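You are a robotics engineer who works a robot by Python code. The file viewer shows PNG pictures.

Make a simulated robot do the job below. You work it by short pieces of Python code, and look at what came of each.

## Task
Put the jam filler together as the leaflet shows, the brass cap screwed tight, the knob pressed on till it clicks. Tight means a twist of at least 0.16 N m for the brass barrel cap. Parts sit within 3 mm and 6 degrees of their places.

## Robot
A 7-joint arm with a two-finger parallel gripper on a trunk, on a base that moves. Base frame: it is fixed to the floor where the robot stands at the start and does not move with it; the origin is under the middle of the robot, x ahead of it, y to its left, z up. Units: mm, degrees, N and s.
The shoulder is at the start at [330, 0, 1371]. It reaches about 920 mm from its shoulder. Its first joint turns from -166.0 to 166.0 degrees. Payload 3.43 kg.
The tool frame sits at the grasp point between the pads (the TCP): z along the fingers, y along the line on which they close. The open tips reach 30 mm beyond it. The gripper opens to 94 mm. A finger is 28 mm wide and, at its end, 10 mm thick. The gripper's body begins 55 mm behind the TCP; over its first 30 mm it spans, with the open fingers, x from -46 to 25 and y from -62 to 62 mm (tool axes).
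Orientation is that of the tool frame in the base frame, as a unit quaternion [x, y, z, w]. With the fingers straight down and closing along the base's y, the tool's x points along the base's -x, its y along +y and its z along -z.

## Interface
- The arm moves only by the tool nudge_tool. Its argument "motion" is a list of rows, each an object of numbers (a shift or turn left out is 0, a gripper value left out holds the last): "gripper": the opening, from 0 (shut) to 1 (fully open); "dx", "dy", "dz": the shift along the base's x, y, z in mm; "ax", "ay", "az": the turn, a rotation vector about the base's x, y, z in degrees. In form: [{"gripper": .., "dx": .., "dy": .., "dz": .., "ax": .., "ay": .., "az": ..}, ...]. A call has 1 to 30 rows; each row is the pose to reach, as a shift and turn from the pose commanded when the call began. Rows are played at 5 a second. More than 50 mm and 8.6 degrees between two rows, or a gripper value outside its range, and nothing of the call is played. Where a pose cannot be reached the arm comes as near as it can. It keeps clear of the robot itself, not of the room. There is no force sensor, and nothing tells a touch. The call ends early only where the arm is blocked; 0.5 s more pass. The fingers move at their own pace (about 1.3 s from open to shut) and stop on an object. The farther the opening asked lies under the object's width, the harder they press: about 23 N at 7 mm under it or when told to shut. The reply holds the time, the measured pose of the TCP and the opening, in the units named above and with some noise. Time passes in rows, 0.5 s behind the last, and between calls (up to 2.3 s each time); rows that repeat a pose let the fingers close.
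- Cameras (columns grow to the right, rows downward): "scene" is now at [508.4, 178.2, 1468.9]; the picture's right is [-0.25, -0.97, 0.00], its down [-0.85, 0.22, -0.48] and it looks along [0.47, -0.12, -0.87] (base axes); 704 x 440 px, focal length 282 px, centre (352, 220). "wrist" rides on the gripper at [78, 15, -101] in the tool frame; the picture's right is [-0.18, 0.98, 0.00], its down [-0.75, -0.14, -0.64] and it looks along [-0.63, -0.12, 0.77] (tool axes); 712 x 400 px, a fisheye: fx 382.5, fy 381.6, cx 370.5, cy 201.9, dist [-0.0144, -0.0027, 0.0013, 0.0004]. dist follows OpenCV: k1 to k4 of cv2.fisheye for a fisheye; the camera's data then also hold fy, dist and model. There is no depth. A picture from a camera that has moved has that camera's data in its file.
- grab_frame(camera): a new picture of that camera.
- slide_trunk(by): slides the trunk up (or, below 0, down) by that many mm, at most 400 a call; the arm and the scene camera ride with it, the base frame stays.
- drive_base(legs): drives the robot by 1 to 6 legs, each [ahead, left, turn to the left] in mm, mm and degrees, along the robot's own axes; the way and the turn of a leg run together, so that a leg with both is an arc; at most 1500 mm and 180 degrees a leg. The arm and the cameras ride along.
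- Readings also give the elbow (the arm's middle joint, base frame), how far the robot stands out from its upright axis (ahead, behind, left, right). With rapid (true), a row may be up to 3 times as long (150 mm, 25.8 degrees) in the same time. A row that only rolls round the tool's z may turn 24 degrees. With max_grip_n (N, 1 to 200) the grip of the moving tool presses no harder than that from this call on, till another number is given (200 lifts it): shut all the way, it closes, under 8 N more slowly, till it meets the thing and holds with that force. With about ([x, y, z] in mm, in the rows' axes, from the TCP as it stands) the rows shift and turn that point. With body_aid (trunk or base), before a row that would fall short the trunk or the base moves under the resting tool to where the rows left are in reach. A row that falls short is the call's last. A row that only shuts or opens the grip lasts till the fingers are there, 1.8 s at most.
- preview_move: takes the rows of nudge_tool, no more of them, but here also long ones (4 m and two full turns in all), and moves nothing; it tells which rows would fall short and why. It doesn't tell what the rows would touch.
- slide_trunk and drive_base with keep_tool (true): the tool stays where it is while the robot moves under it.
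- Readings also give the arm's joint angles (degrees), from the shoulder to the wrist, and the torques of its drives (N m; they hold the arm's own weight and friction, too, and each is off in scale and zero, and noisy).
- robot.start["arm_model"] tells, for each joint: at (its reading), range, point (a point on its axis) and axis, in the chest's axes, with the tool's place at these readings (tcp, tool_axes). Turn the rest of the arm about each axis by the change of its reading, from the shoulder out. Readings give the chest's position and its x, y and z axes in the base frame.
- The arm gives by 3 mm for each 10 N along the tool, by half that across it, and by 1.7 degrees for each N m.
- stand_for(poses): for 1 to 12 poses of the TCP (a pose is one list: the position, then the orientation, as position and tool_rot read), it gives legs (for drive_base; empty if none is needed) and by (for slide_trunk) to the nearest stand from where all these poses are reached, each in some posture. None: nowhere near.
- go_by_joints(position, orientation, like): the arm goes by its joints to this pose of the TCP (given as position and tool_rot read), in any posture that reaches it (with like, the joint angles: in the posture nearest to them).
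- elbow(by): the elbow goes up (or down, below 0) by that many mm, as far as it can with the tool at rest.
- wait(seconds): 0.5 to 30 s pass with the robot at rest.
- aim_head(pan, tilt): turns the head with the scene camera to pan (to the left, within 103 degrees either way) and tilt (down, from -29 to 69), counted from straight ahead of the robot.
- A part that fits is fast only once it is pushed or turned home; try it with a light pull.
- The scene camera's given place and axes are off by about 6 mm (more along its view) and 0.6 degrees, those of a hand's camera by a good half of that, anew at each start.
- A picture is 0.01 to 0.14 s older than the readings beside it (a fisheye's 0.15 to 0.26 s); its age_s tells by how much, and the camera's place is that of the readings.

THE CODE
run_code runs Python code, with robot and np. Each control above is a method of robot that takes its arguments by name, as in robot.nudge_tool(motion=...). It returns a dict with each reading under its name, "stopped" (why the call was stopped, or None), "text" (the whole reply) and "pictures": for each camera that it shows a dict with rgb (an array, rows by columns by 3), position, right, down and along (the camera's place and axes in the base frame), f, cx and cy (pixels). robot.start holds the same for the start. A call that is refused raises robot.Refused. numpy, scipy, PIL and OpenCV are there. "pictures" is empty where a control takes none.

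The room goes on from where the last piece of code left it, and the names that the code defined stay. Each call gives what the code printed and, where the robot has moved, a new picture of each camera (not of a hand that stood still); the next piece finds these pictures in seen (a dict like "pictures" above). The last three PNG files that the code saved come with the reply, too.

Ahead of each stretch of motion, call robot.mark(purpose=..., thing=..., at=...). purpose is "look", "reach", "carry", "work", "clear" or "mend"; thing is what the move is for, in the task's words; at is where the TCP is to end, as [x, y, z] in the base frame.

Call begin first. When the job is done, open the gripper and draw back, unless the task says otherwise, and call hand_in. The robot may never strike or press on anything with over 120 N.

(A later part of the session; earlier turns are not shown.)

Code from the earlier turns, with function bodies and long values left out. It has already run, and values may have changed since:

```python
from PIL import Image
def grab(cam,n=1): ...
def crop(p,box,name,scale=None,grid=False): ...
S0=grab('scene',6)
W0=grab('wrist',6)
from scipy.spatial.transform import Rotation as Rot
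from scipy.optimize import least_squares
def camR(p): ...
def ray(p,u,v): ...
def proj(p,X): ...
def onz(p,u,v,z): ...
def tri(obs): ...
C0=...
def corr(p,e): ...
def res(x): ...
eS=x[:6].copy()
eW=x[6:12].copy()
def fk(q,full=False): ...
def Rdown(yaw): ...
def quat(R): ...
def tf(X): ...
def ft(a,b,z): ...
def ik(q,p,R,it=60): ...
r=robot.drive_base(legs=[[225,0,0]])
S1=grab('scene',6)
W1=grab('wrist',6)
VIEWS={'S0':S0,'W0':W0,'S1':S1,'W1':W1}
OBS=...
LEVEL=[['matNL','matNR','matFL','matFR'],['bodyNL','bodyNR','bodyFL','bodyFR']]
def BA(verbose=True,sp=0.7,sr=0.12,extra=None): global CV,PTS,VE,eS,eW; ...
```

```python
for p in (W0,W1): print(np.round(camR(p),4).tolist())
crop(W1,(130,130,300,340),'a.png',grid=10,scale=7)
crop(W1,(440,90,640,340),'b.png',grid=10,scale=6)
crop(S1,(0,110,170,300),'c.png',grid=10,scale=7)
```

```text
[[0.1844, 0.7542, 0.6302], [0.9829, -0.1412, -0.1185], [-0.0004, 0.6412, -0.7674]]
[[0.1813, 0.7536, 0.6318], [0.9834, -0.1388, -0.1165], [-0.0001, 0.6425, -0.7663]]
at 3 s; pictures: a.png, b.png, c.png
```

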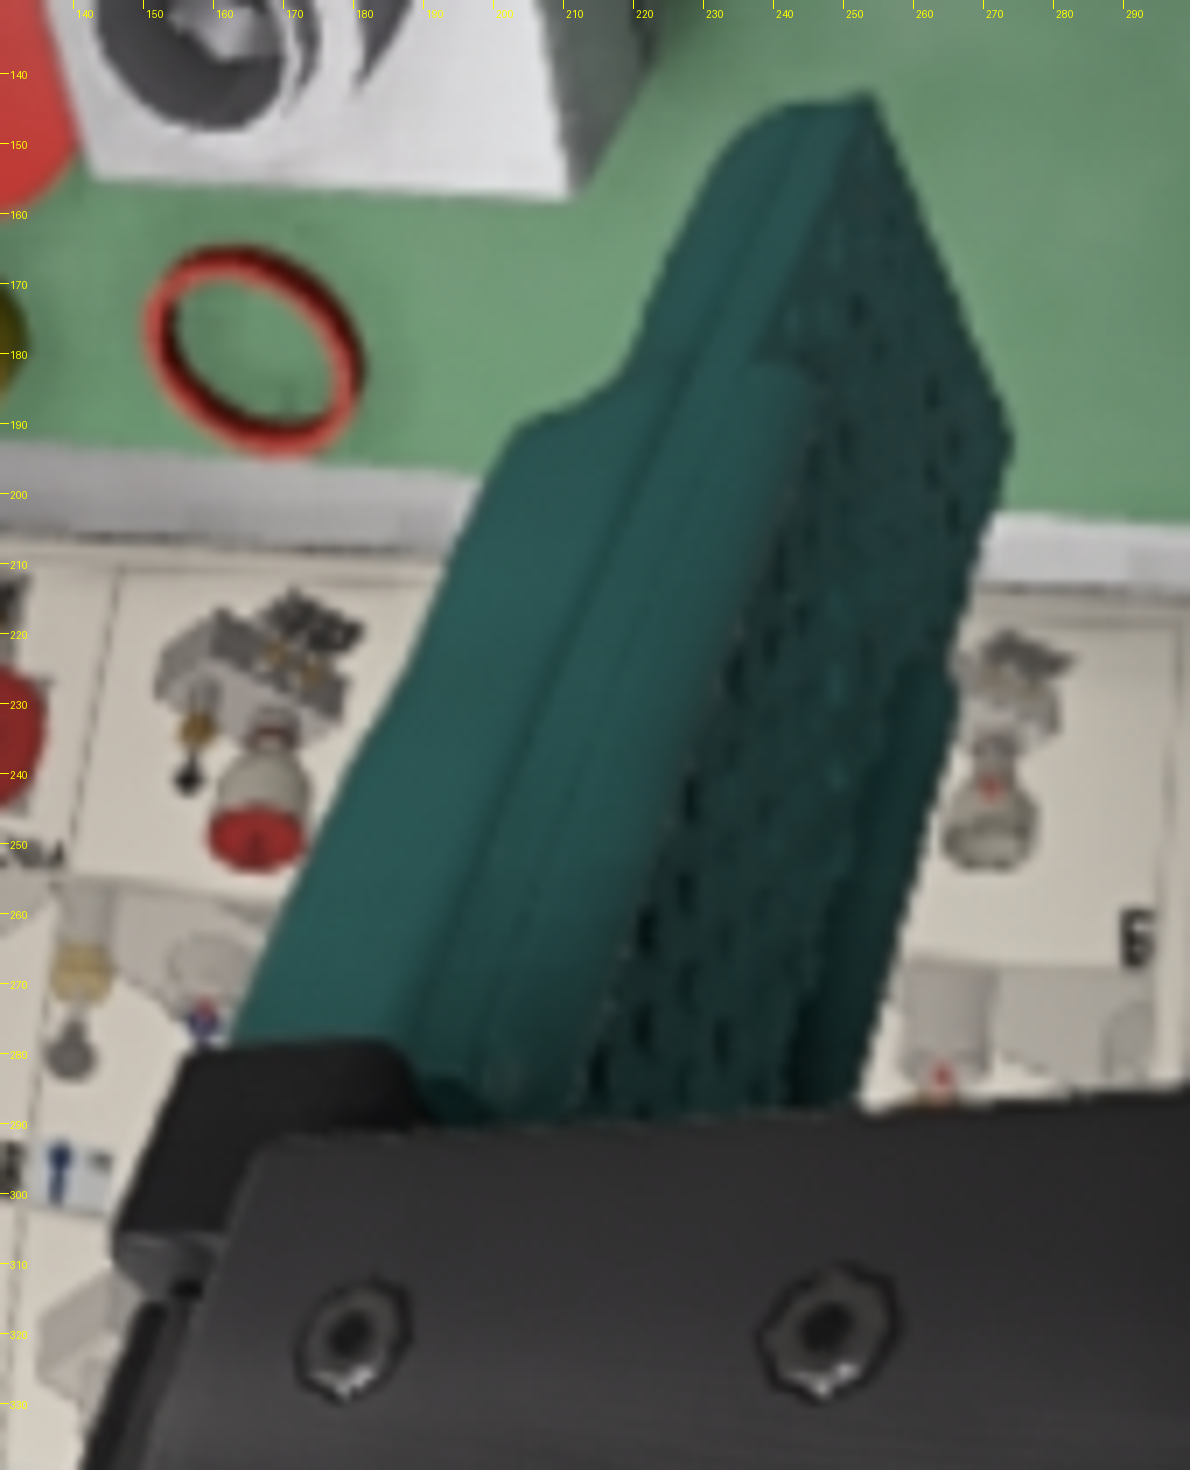

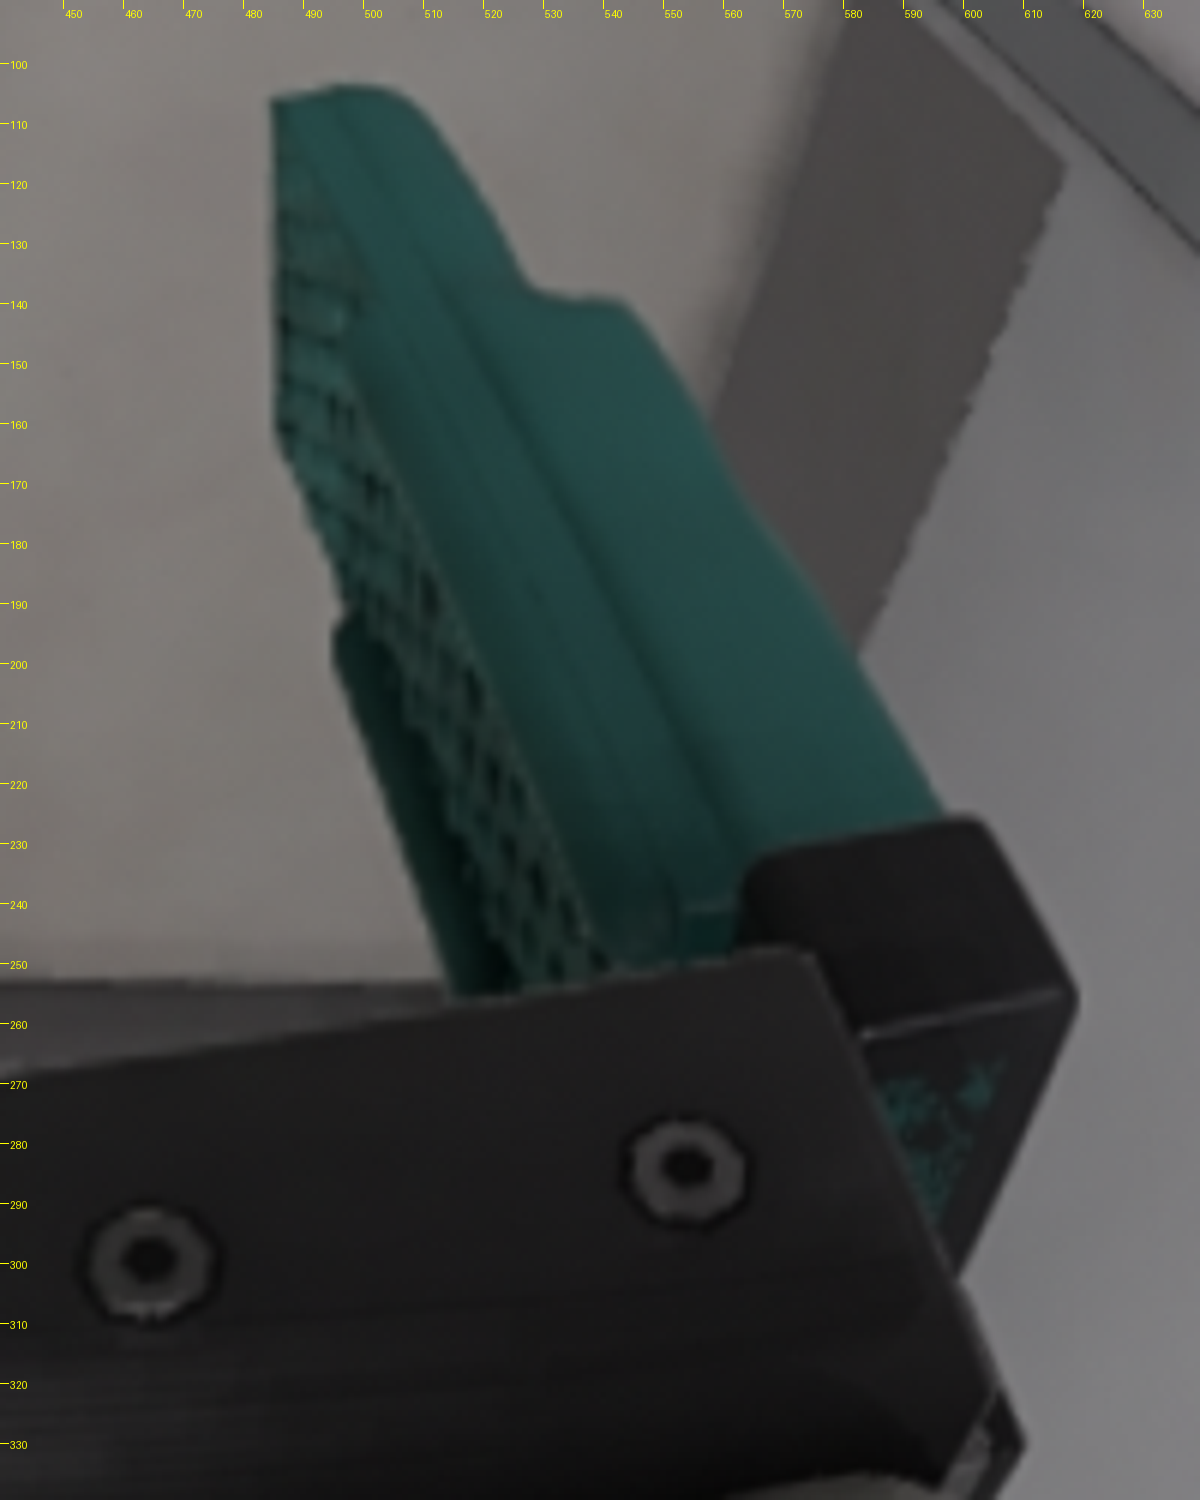

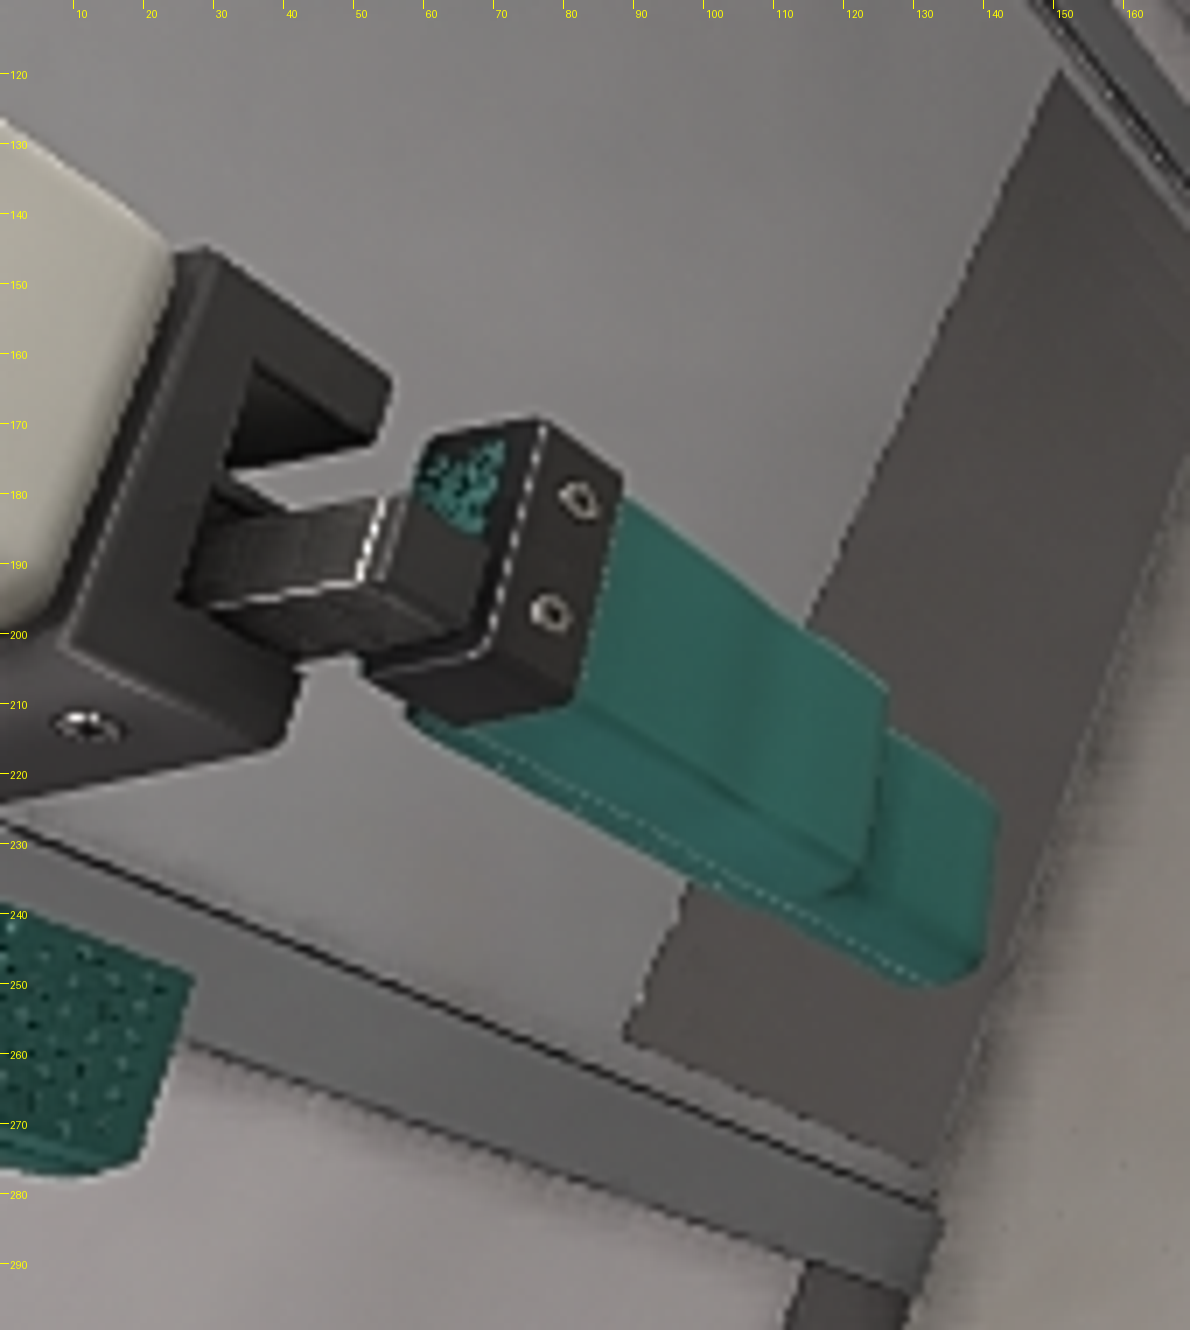

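```python
# nominal mount in tool frame
Rn=np.diag([-1.,1,-1])@(camR(W0)+camR(W1))/2
print(Rn.round(4).tolist())
Wt=dict(W1);Wt['position']=np.array([78.,15,-101]);Wt['right'],Wt['down'],Wt['along']=Rn.T
tips={(14,-47,30):(254.1,142.8),(-14,-47,30):(274.4,191.9),(14,47,30):(484.5,106.2),(-14,47,30):(485.5,162.3)}
def ony(p,u,v,y):
    d=ray(p,u,v); return p['position']+d*(y-p['position'][1])/d[1]
for k,uv in tips.items(): print(k,proj(Wt,k),uv,onz(Wt,*uv,30),ony(Wt,*uv,k[1]))
sym=[((179.5,320.5),(554,283.8)),((247.9,318.8),(464.3,299.5))]
def res(x):
    C=corr(Wt,x[:6]);o=[]
    w=x[6]
    for k,uv in tips.items(): o+=list((proj(C,[np.sign(k[0])*w+x[7],k[1],30+x[8]])-uv)/.7)
    for i,(a,b) in enumerate(sym):
        P=np.array([x[9],x[10+2*i],x[11+2*i]]);o+=list((proj(C,P*[1,-1,1])-a)/.5)+list((proj(C,P)-b)/.5)
    o+=[(w-14)/1,x[7]/.3,x[8]/.6]+list(x[:3]/[2.5,2.5,4])+list(x[3:6]/.3)
    return o
sol=least_squares(res,np.r_[np.zeros(6),14,0,0,20,35,-60,18,-63]);print(sol.x,sol.cost,np.round(sol.fun,1));print(np.sqrt(np.diag(np.linalg.inv(sol.jac.T@sol.jac))))
print(corr(Wt,sol.x[:6])['position'])
```

```text
[[-0.1828, -0.7539, -0.631], [0.9831, -0.14, -0.1175], [0.0003, -0.6418, 0.7668]]
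(14, -47, 30) [249.25 135.19] (254.1, 142.8) [ 10.09 -46.24  30.  ] [  9.24 -47.    31.63]
(-14, -47, 30) [271.19 188.34] (274.4, 191.9) [-16.21 -46.23  30.  ] [-17.4  -47.    31.65]
(14, 47, 30) [484.02  96.21] (484.5, 106.2) [ 9.66 47.04 30.  ] [ 9.74 47.   29.85]
(-14, 47, 30) [485.53 156.3 ] (485.5, 162.3) [-17.1   46.97  30.  ] [-17.19  47.    30.13]
[ -1.07  -2.11  -3.25   0.07   0.07  -0.18  13.38  -0.04  -0.02  23.18  38.88 -62.3   21.27 -62.26] 2.1443878985448763 [ 0.   0.1  0.   0.8 -0.  -0.2 -0.  -0.7  0.  -0.5  0.1  0.4  0.   0.4 -0.1 -0.4 -0.6 -0.1 -0.  -0.4 -0.8 -0.8  0.2  0.2 -0.6]
[0.62 0.87 0.71 0.28 0.21 0.09 0.18 0.3  0.59 1.47 0.9  1.17 0.51 1.17]
[  81.84   14.63 -102.13]
at 3 s; pictures: none, as the robot has not moved
```

```python
eWf=sol.x[:6].copy()
LOG=[]
class St: pass
st=St(); st.p=np.array([899.1,402.7,1242.8]); st.R=Rdown(0); st.g=1.0
def yawof(R): return np.degrees(np.arctan2(-R[1,0],-R[0,0]))
def plan(wps,v=200,acc=500,w=38,blend=40):
    # wps: (pos, R or yaw or None, grip or None); returns rows
    P=[np.r_[st.p,0,0,0,st.g]];Rl=st.R;
    for p,R,g in wps:
        if R is None: R=Rl
        elif np.isscalar(R): R=Rdown(R)
        rv=np.degrees(Rot.from_matrix(R@st.R.T).as_rotvec());Rl=R
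        if np.linalg.norm(rv)>1e-6:
            alt=rv-360*rv/np.linalg.norm(rv)
            if np.linalg.norm(alt-P[-1][3:6])<np.linalg.norm(rv-P[-1][3:6]): rv=alt
        P.append(np.r_[P[-1][:3] if p is None else p,rv,P[-1][6] if g is None else g])
    P=np.array(P,float)
    L=lambda d: np.maximum(np.linalg.norm(d[...,:3],axis=-1),np.linalg.norm(d[...,3:6],axis=-1)*v/w)
    D=[P[0]]
    for i in range(1,len(P)):
        if i<len(P)-1:
            l1=L(P[i]-P[i-1]);l2=L(P[i+1]-P[i]);b=blend[i-1] if np.ndim(blend) else blend
            A=P[i]+(P[i-1]-P[i])*min(.5,b/max(l1,1e-6));B=P[i]+(P[i+1]-P[i])*min(.5,b/max(l2,1e-6))
            D+=list(np.linspace(D[-1],A,60)[1:])
            for t in np.linspace(0,1,30)[1:]: D.append((1-t)**2*A+2*t*(1-t)*P[i]+t*t*B)
        else: D+=list(np.linspace(D[-1],P[i],60)[1:])
    D=np.array(D);s=np.r_[0,np.cumsum(L(np.diff(D,axis=0))+1e-9)];S=s[-1]
    vm=min(v,np.sqrt(S*acc));ta=vm/acc;T=S/vm+ta;n=max(1,int(np.ceil(T/.2)))
    tt=np.arange(1,n+1)/n*T
    ss=np.where(tt<ta,.5*acc*tt**2,np.where(tt>T-ta,S-.5*acc*(T-tt)**2,.5*vm*ta+vm*(tt-ta)))
    Q=np.array([np.interp(ss,s,D[:,j]) for j in range(7)]).T
    Q[:,:3]-=st.p
    return Q
def rows(Q): return [dict(dx=float(q[0]),dy=float(q[1]),dz=float(q[2]),ax=float(q[3]),ay=float(q[4]),az=float(q[5]),gripper=float(np.clip(q[6],0,1))) for q in Q]
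def play(Q,quiet=False,**kw):
    global r
    Q=np.array(Q,float)
    r=robot.nudge_tool(motion=rows(Q),**kw)
    st.p=st.p+Q[-1,:3];st.R=Rot.from_rotvec(np.radians(Q[-1,3:6])).as_matrix()@st.R;st.g=Q[-1,6]
    m=np.array(r['position']);Rm=Rot.from_quat(r['tool_rot']).as_matrix()
    LOG.append(dict(cmd=st.p.copy(),R=st.R.copy(),r={k:v for k,v in r.items() if k!='pictures'},cam={c:{k:v for k,v in p.items() if k!='rgb'} for c,p in r['pictures'].items()}))
    if not quiet: print('rows',len(Q),'t',r['t'],'stopped',r['stopped'],'cmd',st.p,'tab',tf(st.p),'meas-cmd',m-st.p,'rot err',np.degrees(Rot.from_matrix(Rm@st.R.T).as_rotvec()),'gap',r['finger_gap'],'\n  q',r['joint angles'],'tau',r['joint torques'],'chest',r['chest position'])
    if r['stopped']: print(r['text'])
    return r
def go(wps,v=200,acc=500,w=38,blend=40,pre=False,**kw):
    Q=plan(wps,v,acc,w,blend)
    if pre: print(len(Q),robot.preview_move(motion=rows(Q))['text']);return
    return play(Q,**kw)
def grip(g,**kw): return play([[0,0,0,0,0,0,g]],**kw)
go([(ft(825,460,1150),-7,None),(ft(1012,86,1010),-21.5,.72),(ft(1020,85,900),None,None)],pre=True)
robot.mark(purpose='reach',thing='drip tray',at=ft(1020,85,900).tolist())
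go([(ft(825,460,1150),-7,None)])
W2=grab('wrist',6);S2=grab('scene',4)
print(W2['position'],st.R.T@(W2['position']-st.p))
```

```text
21 every row is in reach
rows 7 t 4.5 stopped None cmd [ 913.9   238.78 1150.  ] tab [ 825.  460. 1150.] meas-cmd [-1.8   1.42 -1.6 ] rot err [0.12 0.11 0.35] gap 94.1 
  q [-87.5, 79.6, 84.1, 106.4, -81.6, -98.7, -11.0] tau [-0.35, 16.24, -8.42, 0.65, -0.91, -0.02, 0.18] chest [558.4, 1.1, 1373.7]
[ 837.1  264.2 1250.8] [  79.32   15.87 -100.8 ]
at 4 s; pictures: scene, wrist
```

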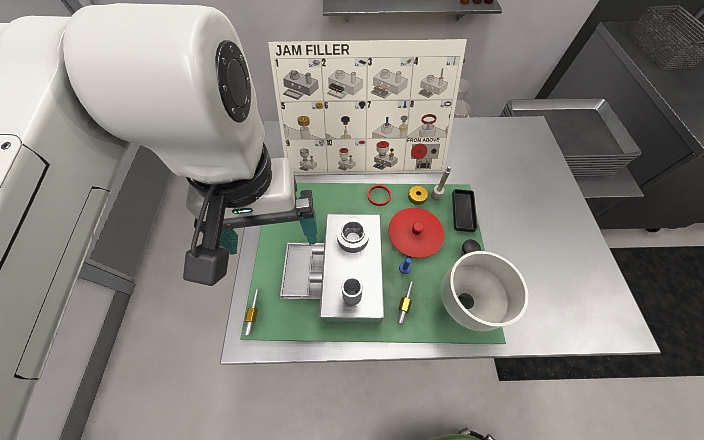

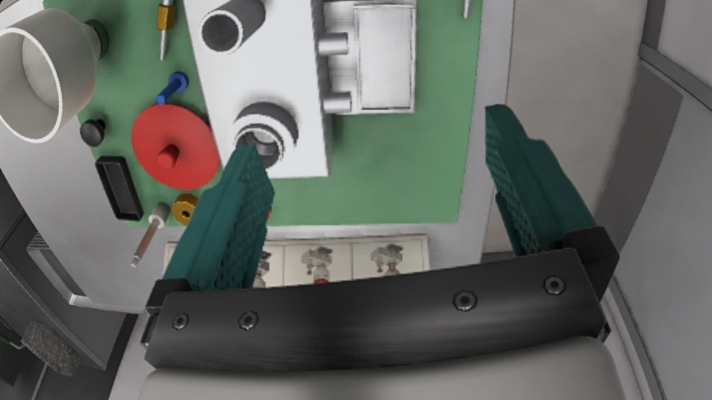

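```python
crop(W2,(60,0,260,280),'a.png',grid=10,scale=6)
crop(W2,(270,0,490,250),'b.png',grid=10,scale=6)
crop(S2,(160,130,340,310),'c.png',grid=10,scale=7)
print(r['pictures']['wrist']['position'],r['pictures']['scene']['position'],S2['position'])
```

```text
Traceback (most recent call last):
  File "code15", line 5, in <module>
    print(r['pictures']['wrist']['position'],r['pictures']['scene']['position'],S2['position'])
          ~~~~~~~~~~~~~^^^^^^^^^
KeyError: 'wrist'
at 4 s; pictures: a.png, b.png, c.png
```

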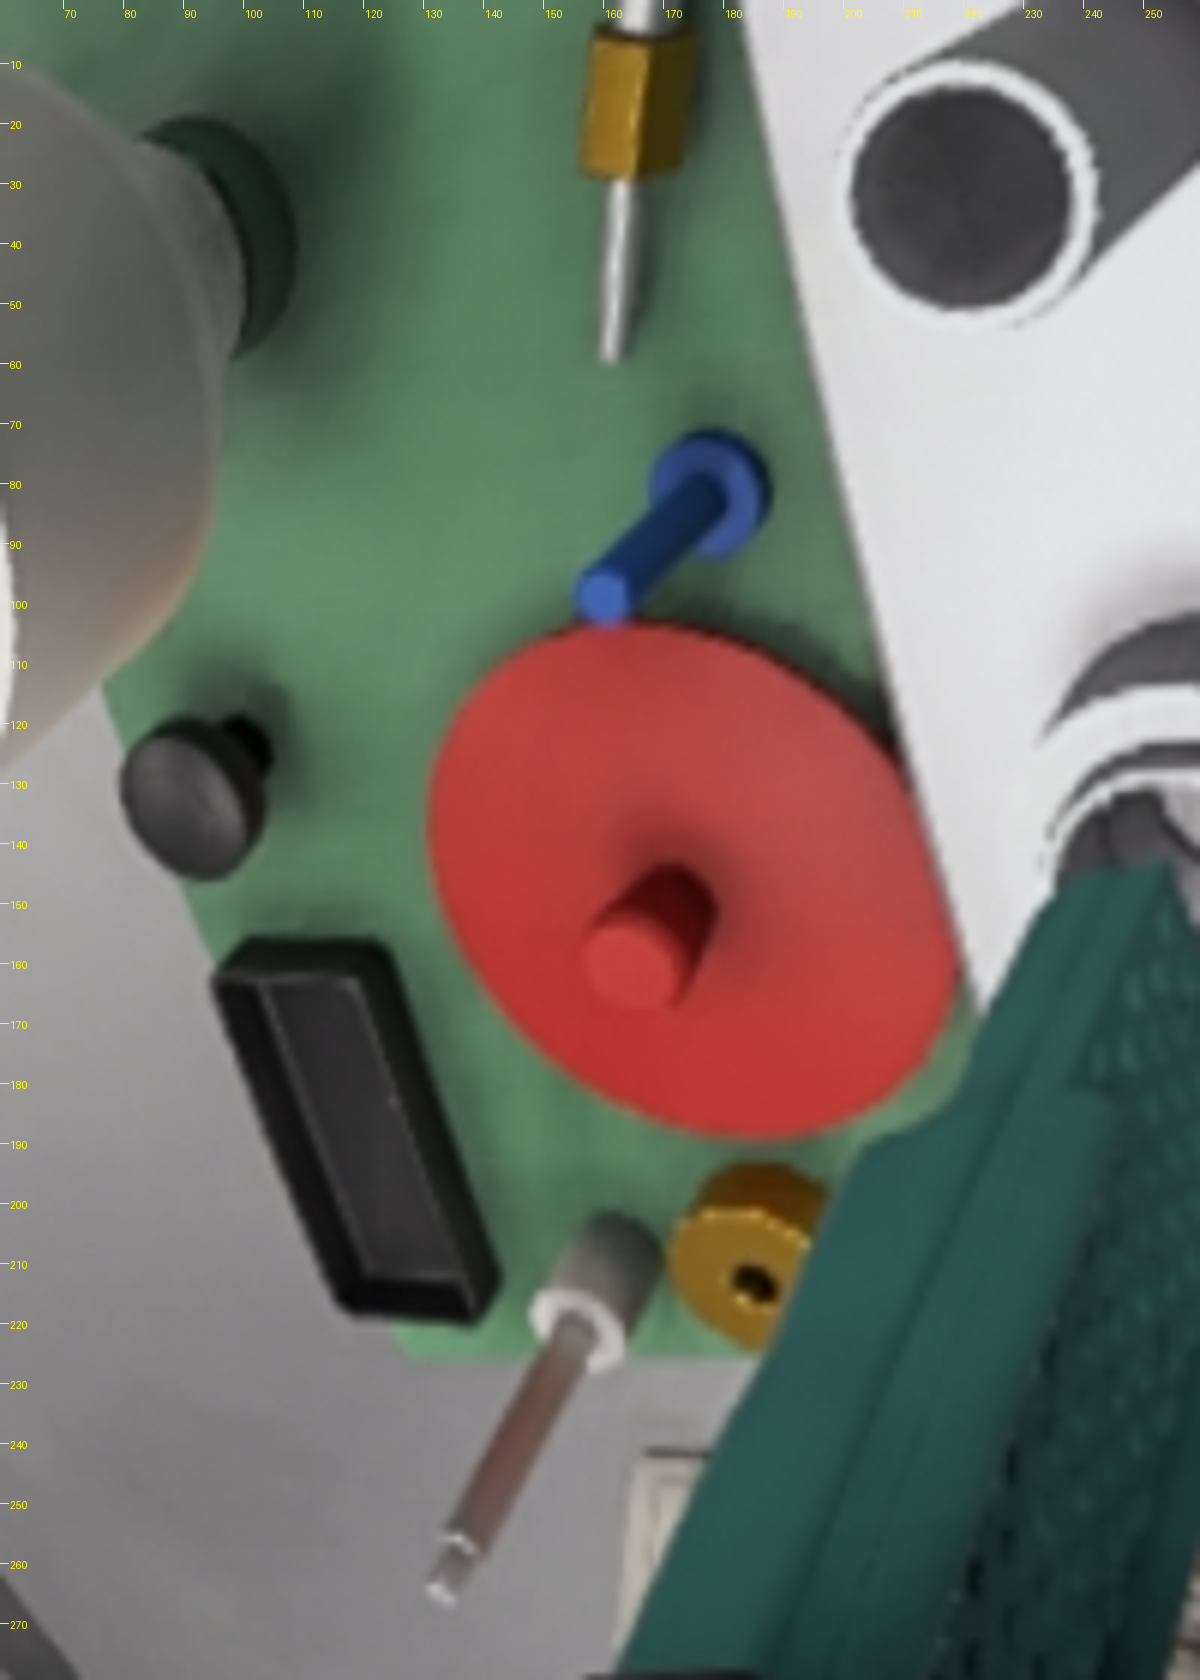

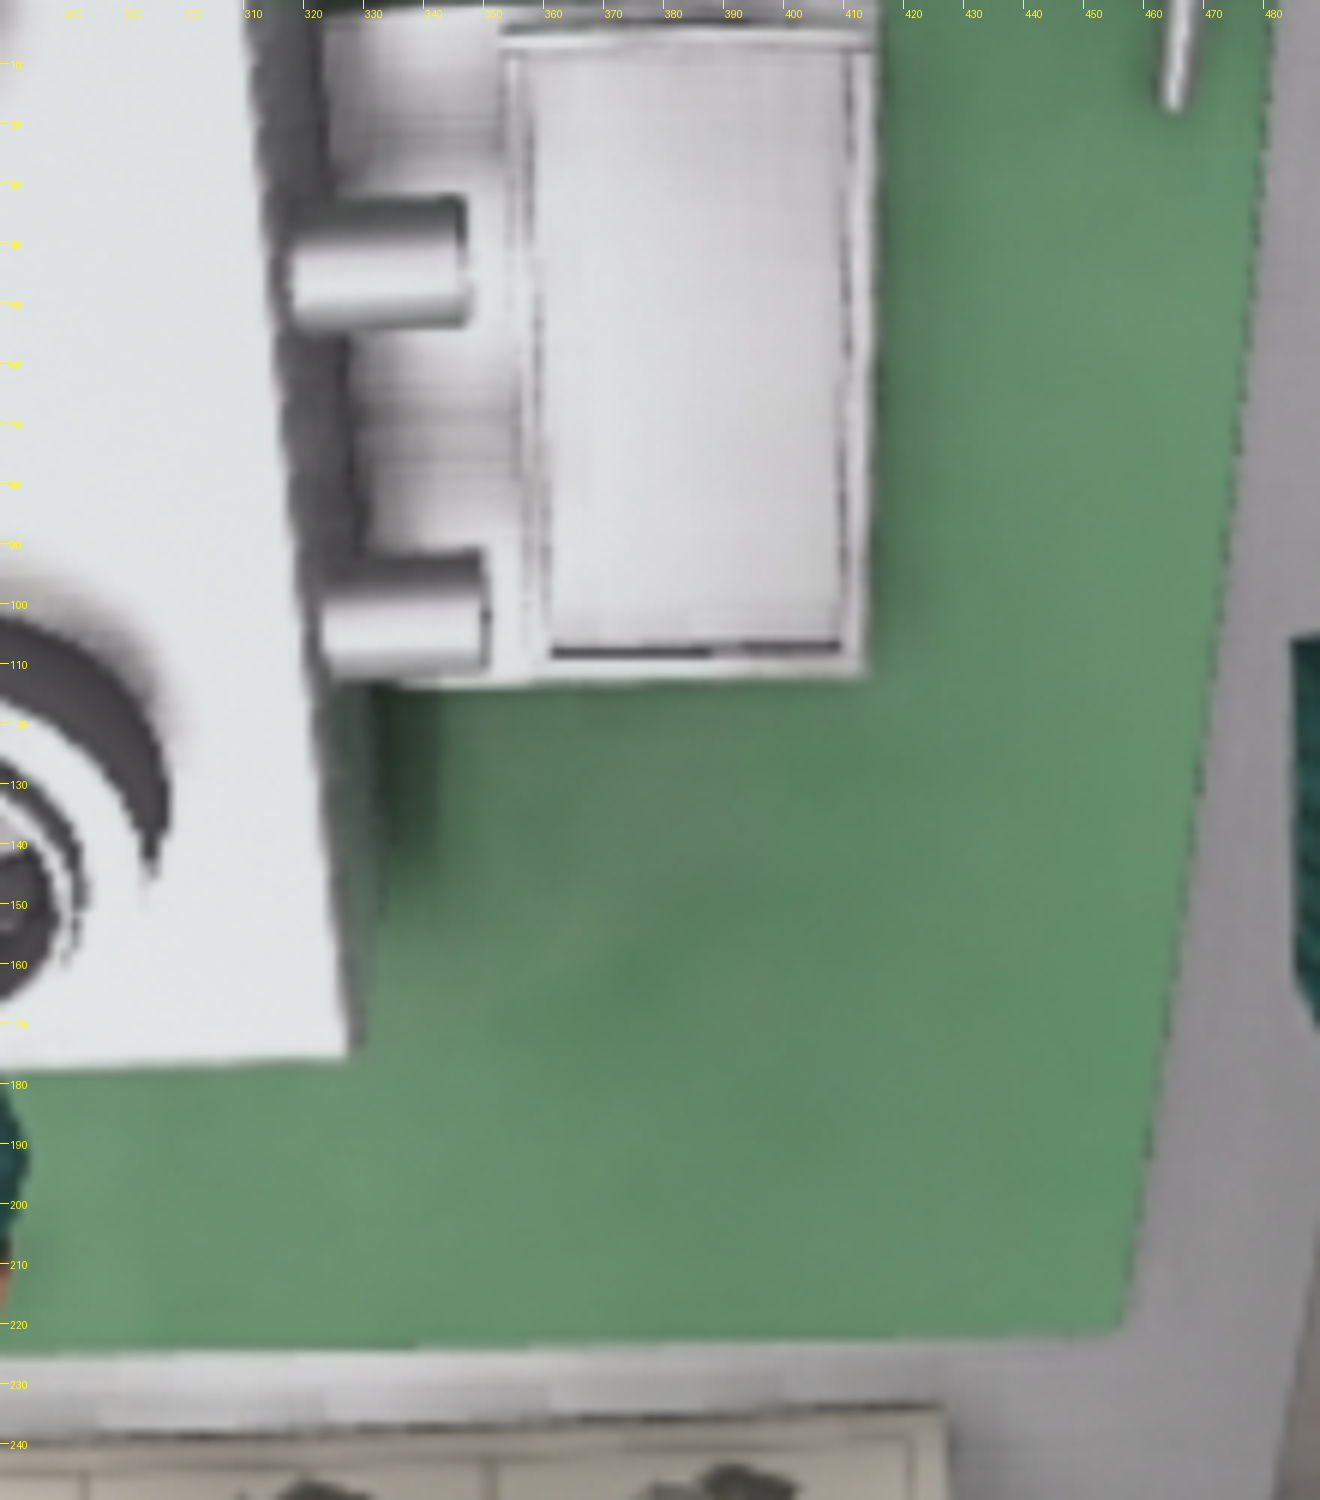

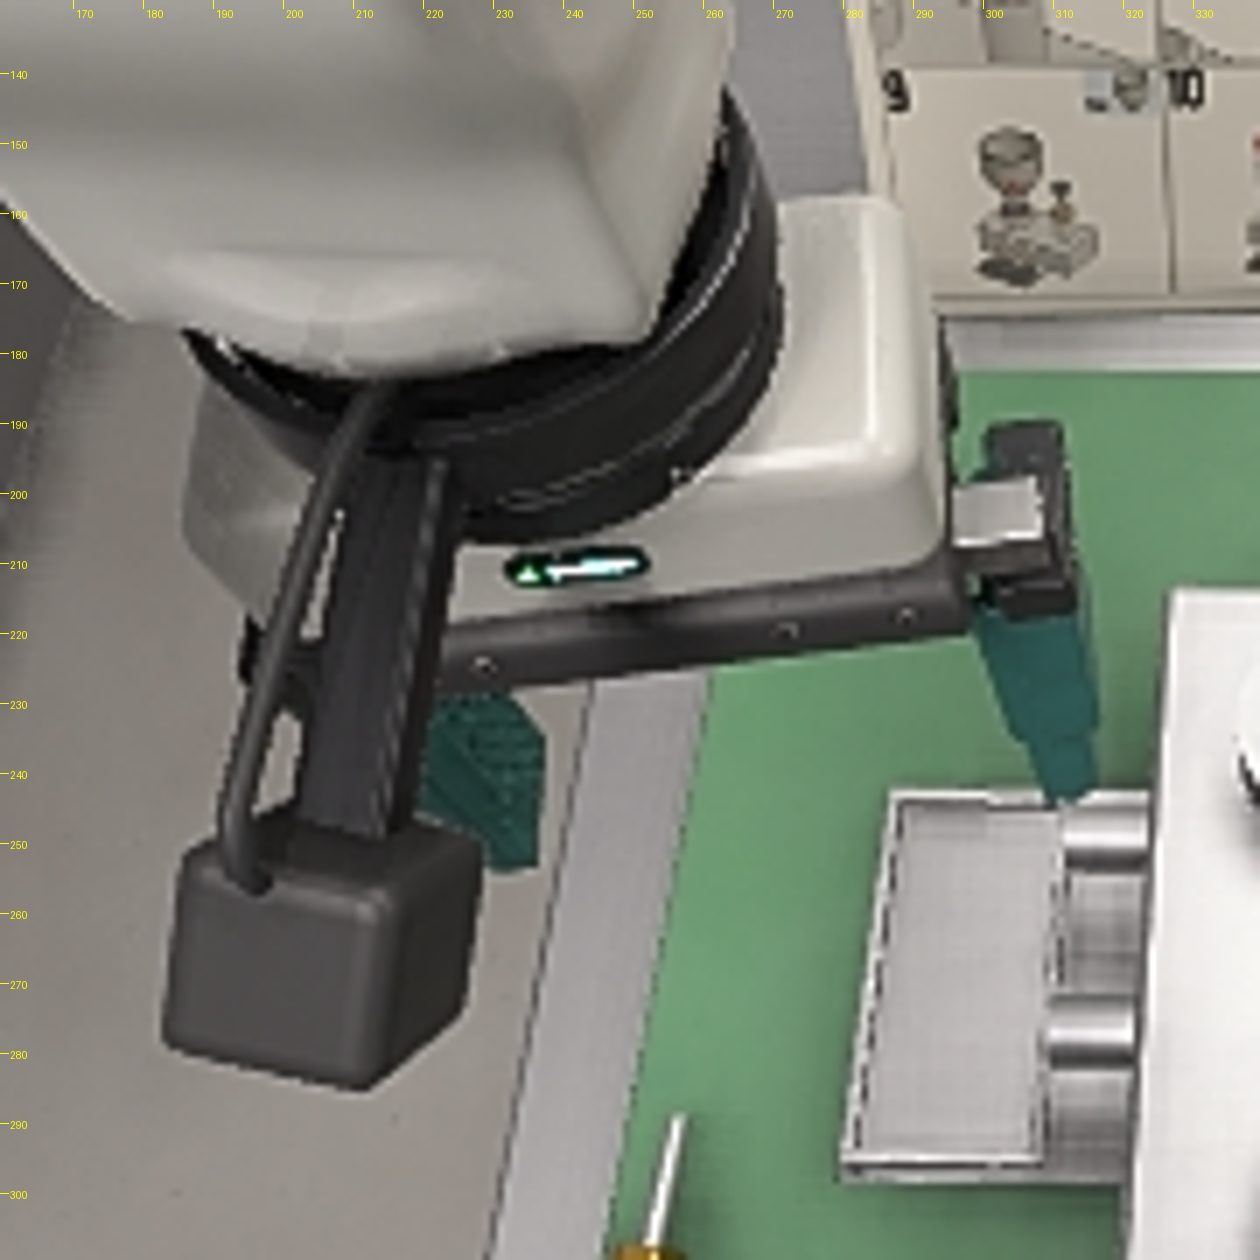

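```python
covF=np.linalg.inv(sol.jac.T@sol.jac)[:6,:6]+np.diag([.4,.4,.4,.07,.07,.07])**2
LF=np.linalg.cholesky(np.linalg.inv(covF)).T
def exF(x,D): return LF@(x[6:12]-eWf)
VIEWS['W2']=W2
OBS['W2']=dict(barrel=(219.8,32.3),nozR=(161.2,60),valve=(159.8,98.8),lidknob=(164.8,160),knob=(89.8,133.3),cap=(185.2,213.5),rod=(133,264.8),matFR=(127,225.7),leafR=(165.7,242.2),trayNR=(94.3,163.2),trayFR=(115.8,218.3),trayFL=(139,221.2),trayNL=(119.2,163.2),bodyFL=(327.7,175.8),matFL=(456.5,221.7),nozL=(465.2,18.2),leafL=(427.3,234.3),frameFL=(414.2,112.8))
LEVEL.append(['trayNR','trayNL','trayFR','trayFL'])
BA(extra=exF)
```

```text
cost 31.90336551683543 274
eS [ 3.78  5.84  6.9  -0.48  0.    0.3 ] [2.04 1.82 1.65 0.18 0.19 0.15]
eW [-0.96 -2.31 -3.32 -0.11  0.06 -0.15] [0.57 0.73 0.79 0.15 0.13 0.1 ]
S0 [-0.05  0.11 -0.37 -0.01 -0.    0.  ] rms 0.22 []
W0 [ 0.    0.73  0.11 -0.19 -0.02  0.02] rms 0.31 []
S1 [ 0.16  0.04  0.44 -0.02  0.    0.02] rms 0.22 []
W1 [ 0.15 -0.29 -0.62  0.06 -0.    0.04] rms 0.25 []
W2 [-0.04 -0.2   0.46  0.02  0.04 -0.07] rms 0.28 []
barrel [858.31 144.56 991.68] [794.77 354.86 991.68] [1.15 1.29 2.03]
bodyFL [1044.87  152.12  925.86] [973.5  408.89 925.86] [1.86 1.43 2.06]
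bodyFR [1014.     41.33  925.85] [971.35 293.89 925.85] [1.86 1.85 2.06]
bodyNL [836.3  210.06 925.85] [757.07 412.76 925.85] [1.26 1.19 2.06]
bodyNR [806.18  98.67 925.85] [755.79 297.38 925.85] [1.29 1.5  2.06]
boss [973.44 112.78 961.44] [914.19 352.92 961.44] [1.7  1.56 2.35]
cap [1068.61  -78.57  886.05] [1054.25  191.5   886.05] [2.45 2.65 2.9 ]
frameFL [1027.32  254.87  870.73] [930.78 503.97 870.73] [2.84 1.31 4.41]
frameNL [906.84 285.96 879.38] [806.36 503.91 879.38] [2.26 1.44 4.31]
knob [ 901.49 -135.43  894.5 ] [906.68  94.59 894.5 ] [1.88 3.09 3.11]
leafL [1226.83  229.09  861.66] [1130.4   528.97  861.66] [3.68 1.64 3.55]
leafR [1127.02 -179.7   862.24] [1136.12  108.21  862.24] [3.37 4.03 4.02]
leafTR [1271.54 -212.83 1122.12] [1284.32  112.32 1122.12] [4.4  4.28 2.91]
lidknob [975.27 -38.66 902.78] [953.88 206.75 902.78] [1.89 2.27 2.58]
matFL [1209.21  274.3   866.44] [1102.01  568.32  866.44] [2.95 1.52 2.4 ]
matFR [1071.22 -225.75  866.44] [1093.62   49.66  866.44] [2.56 3.31 2.4 ]
matNL [845.65 374.23 866.43] [725.02 574.05 866.43] [1.53 1.21 2.4 ]
matNR [ 708.28 -124.4   866.45] [716.86  56.9  866.45] [1.6  2.44 2.4 ]
nozL [933.78 330.66 877.63] [821.25 553.93 877.63] [1.51 1.09 2.47]
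nozLb [849.35 358.33 875.66] [732.58 559.58 875.66] [1.65 1.18 2.89]
nozR [867.32  13.01 878.9 ] [836.44 229.75 878.9 ] [1.53 1.92 2.51]
nozRb [794.    63.19 877.  ] [752.89 259.98 877.  ] [1.43 1.72 2.6 ]
ring [1095.51   12.79  876.32] [1057.41  286.68  876.32] [2.65 2.26 3.13]
rod [1058.76 -123.55  982.46] [1055.97  145.48  982.46] [2.24 2.69 2.35]
trayFL [1057.55 -168.71  885.62] [1066.1   101.46  885.62] [2.4  2.93 2.55]
trayFR [1041.45 -212.95  885.61] [1061.59   54.59  885.61] [2.39 3.13 2.55]
trayNL [ 959.25 -128.28  885.6 ] [960.82 115.98 885.6 ] [1.95 2.66 2.55]
trayNR [ 943.81 -173.33  885.61] [957.14  68.5  885.61] [1.95 2.88 2.55]
valve [900.61  14.97 918.63] [868.17 239.99 918.63] [1.53 1.89 2.34]
at 4 s; pictures: none, as the robot has not moved
```

```python
go([(ft(995,88,1040),-22.2,68/94),(ft(1002,86.4,955),None,None)],blend=70)
W3=grab('wrist',6);S3=grab('scene',4)
print(W3['position'],st.R.T@(W3['position']-st.p))
crop(W3,(200,0,560,300),'a.png',grid=10,scale=4)
```

```text
rows 15 t 7.9 stopped None cmd [ 991.72 -167.23  955.  ] tab [1002.    86.4  955. ] meas-cmd [-0.02  1.43  0.  ] rot err [0.02 0.11 0.41] gap 68.5 
  q [-30.3, 63.3, 94.3, 89.5, -63.3, -86.1, -39.3] tau [-0.85, 16.56, -6.87, 3.92, -0.76, 0.06, 0.17] chest [557.3, 0.6, 1368.5]
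[ 925.3 -121.3 1057.2] [  78.85   17.43 -102.2 ]
at 8 s; pictures: scene, wrist, a.png
```

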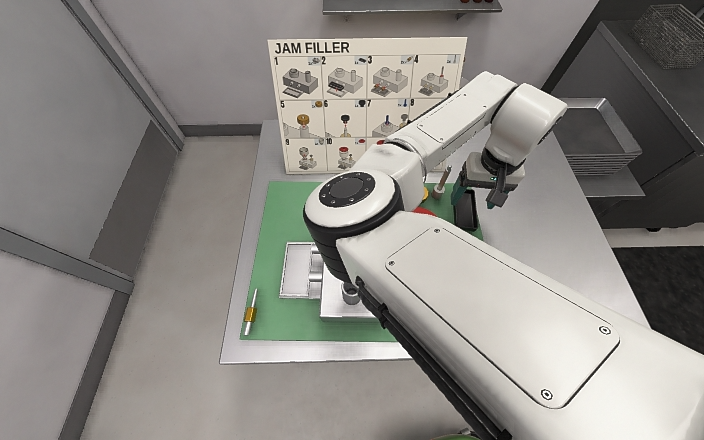

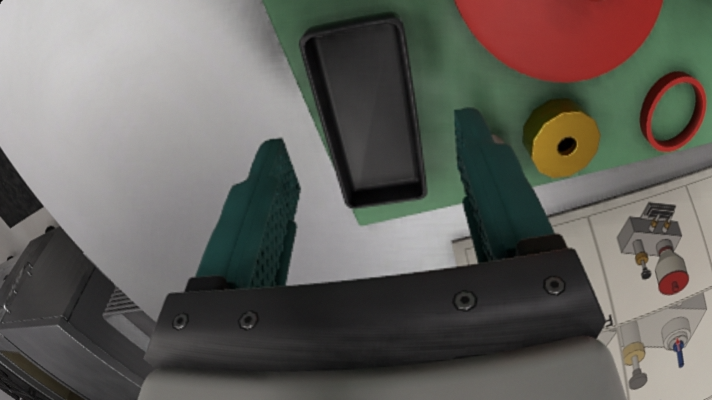

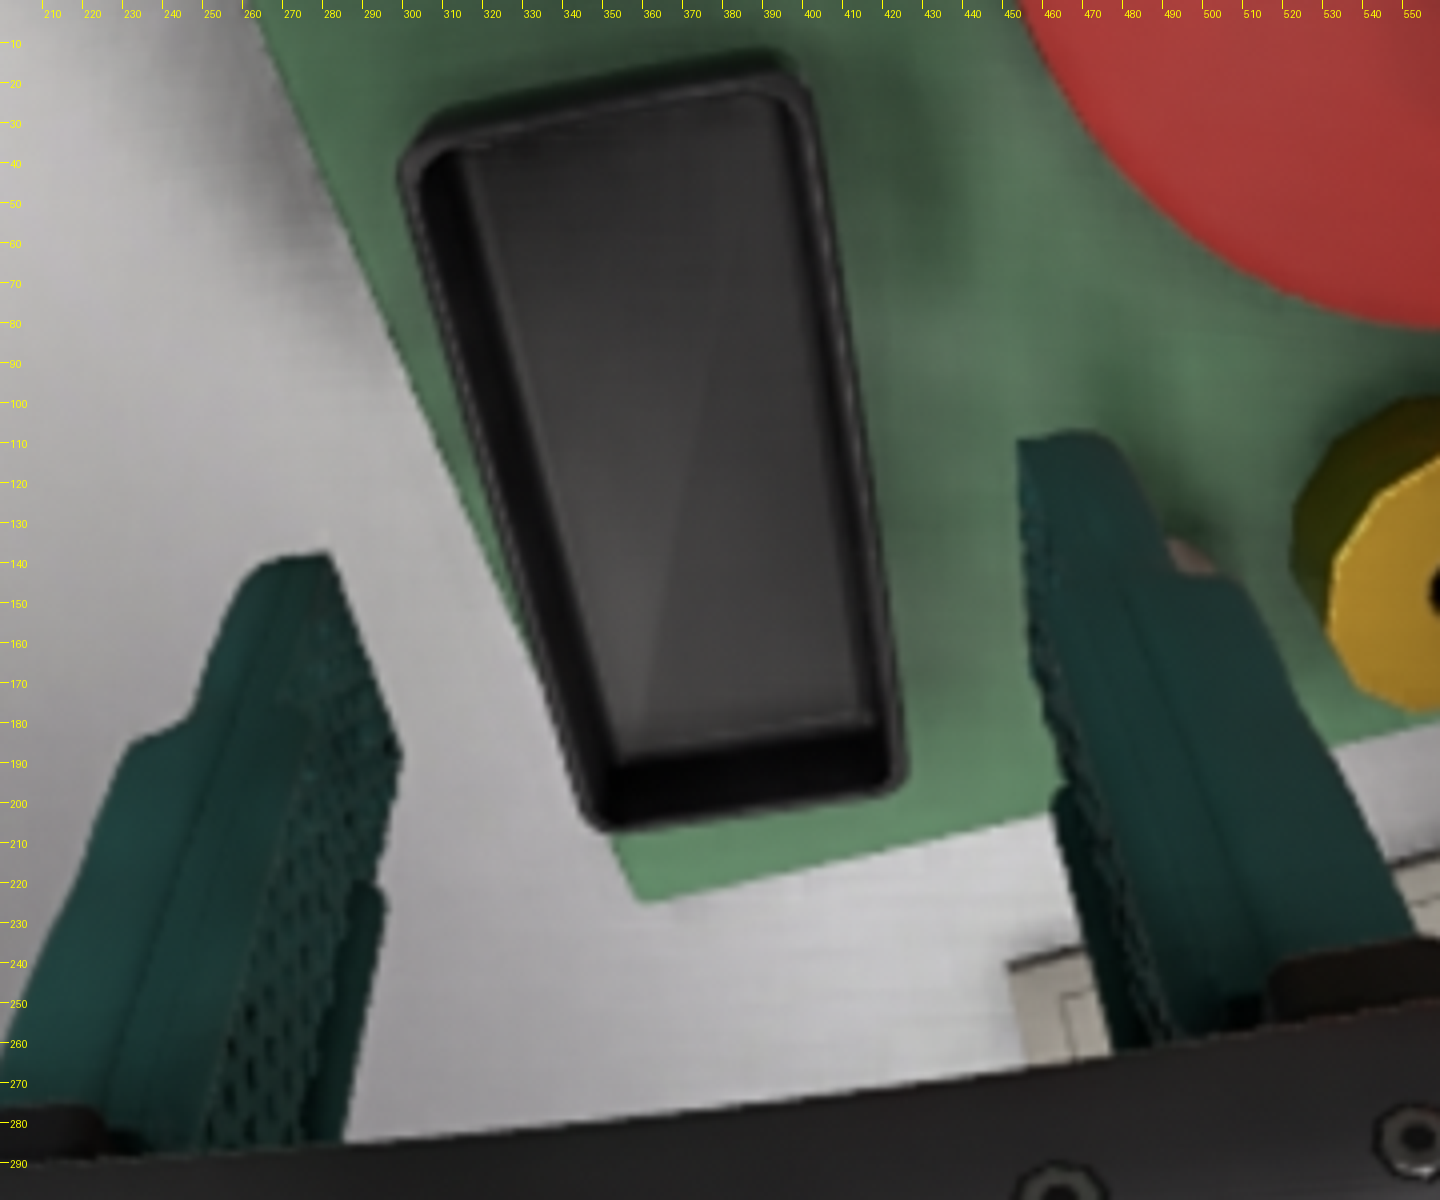

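```python
VIEWS['W3']=W3
OBS['W3']=dict(matFR=(359.3,224.7),leafR=(451,241.5),cap=(566.7,145.7),ring=(676,114))
crop(W3,(500,50,712,220),'a.png',grid=10,scale=6)
Image.fromarray(W3['rgb'][170:400,560:712][::-1,::-1]).resize((152*6,230*6),Image.BICUBIC).save('b.png')
C=corr(W3,eW)
for n,L in dict(right=[(299,42.5),(345.75,204)],left=[(402.5,27),(426.25,190.75)],near=[(309.5,32.75),(392,16.5)],far=[(352.5,207.75),(420.75,198.25)]).items():
    print(n,[tf(onz(C,*p,885.6)) for p in L])
for k in OBS['W3']: print(k,proj(C,PTS[k]))
```

```text
right [array([957.74,  68.31, 885.6 ]), array([1056.25,   55.94,  885.6 ])]
left [array([965.74, 115.53, 885.6 ]), array([1061.01,  103.63,  885.6 ])]
near [array([955.01,  74.67, 885.6 ]), array([959.56, 112.43, 885.6 ])]
far [array([1060.23,   58.77,  885.6 ]), array([1065.51,   99.29,  885.6 ])]
matFR [357.27 227.5 ]
leafR [449.69 244.93]
cap [568.15 146.93]
ring [679.08 115.02]
at 8 s; pictures: a.png, b.png
```

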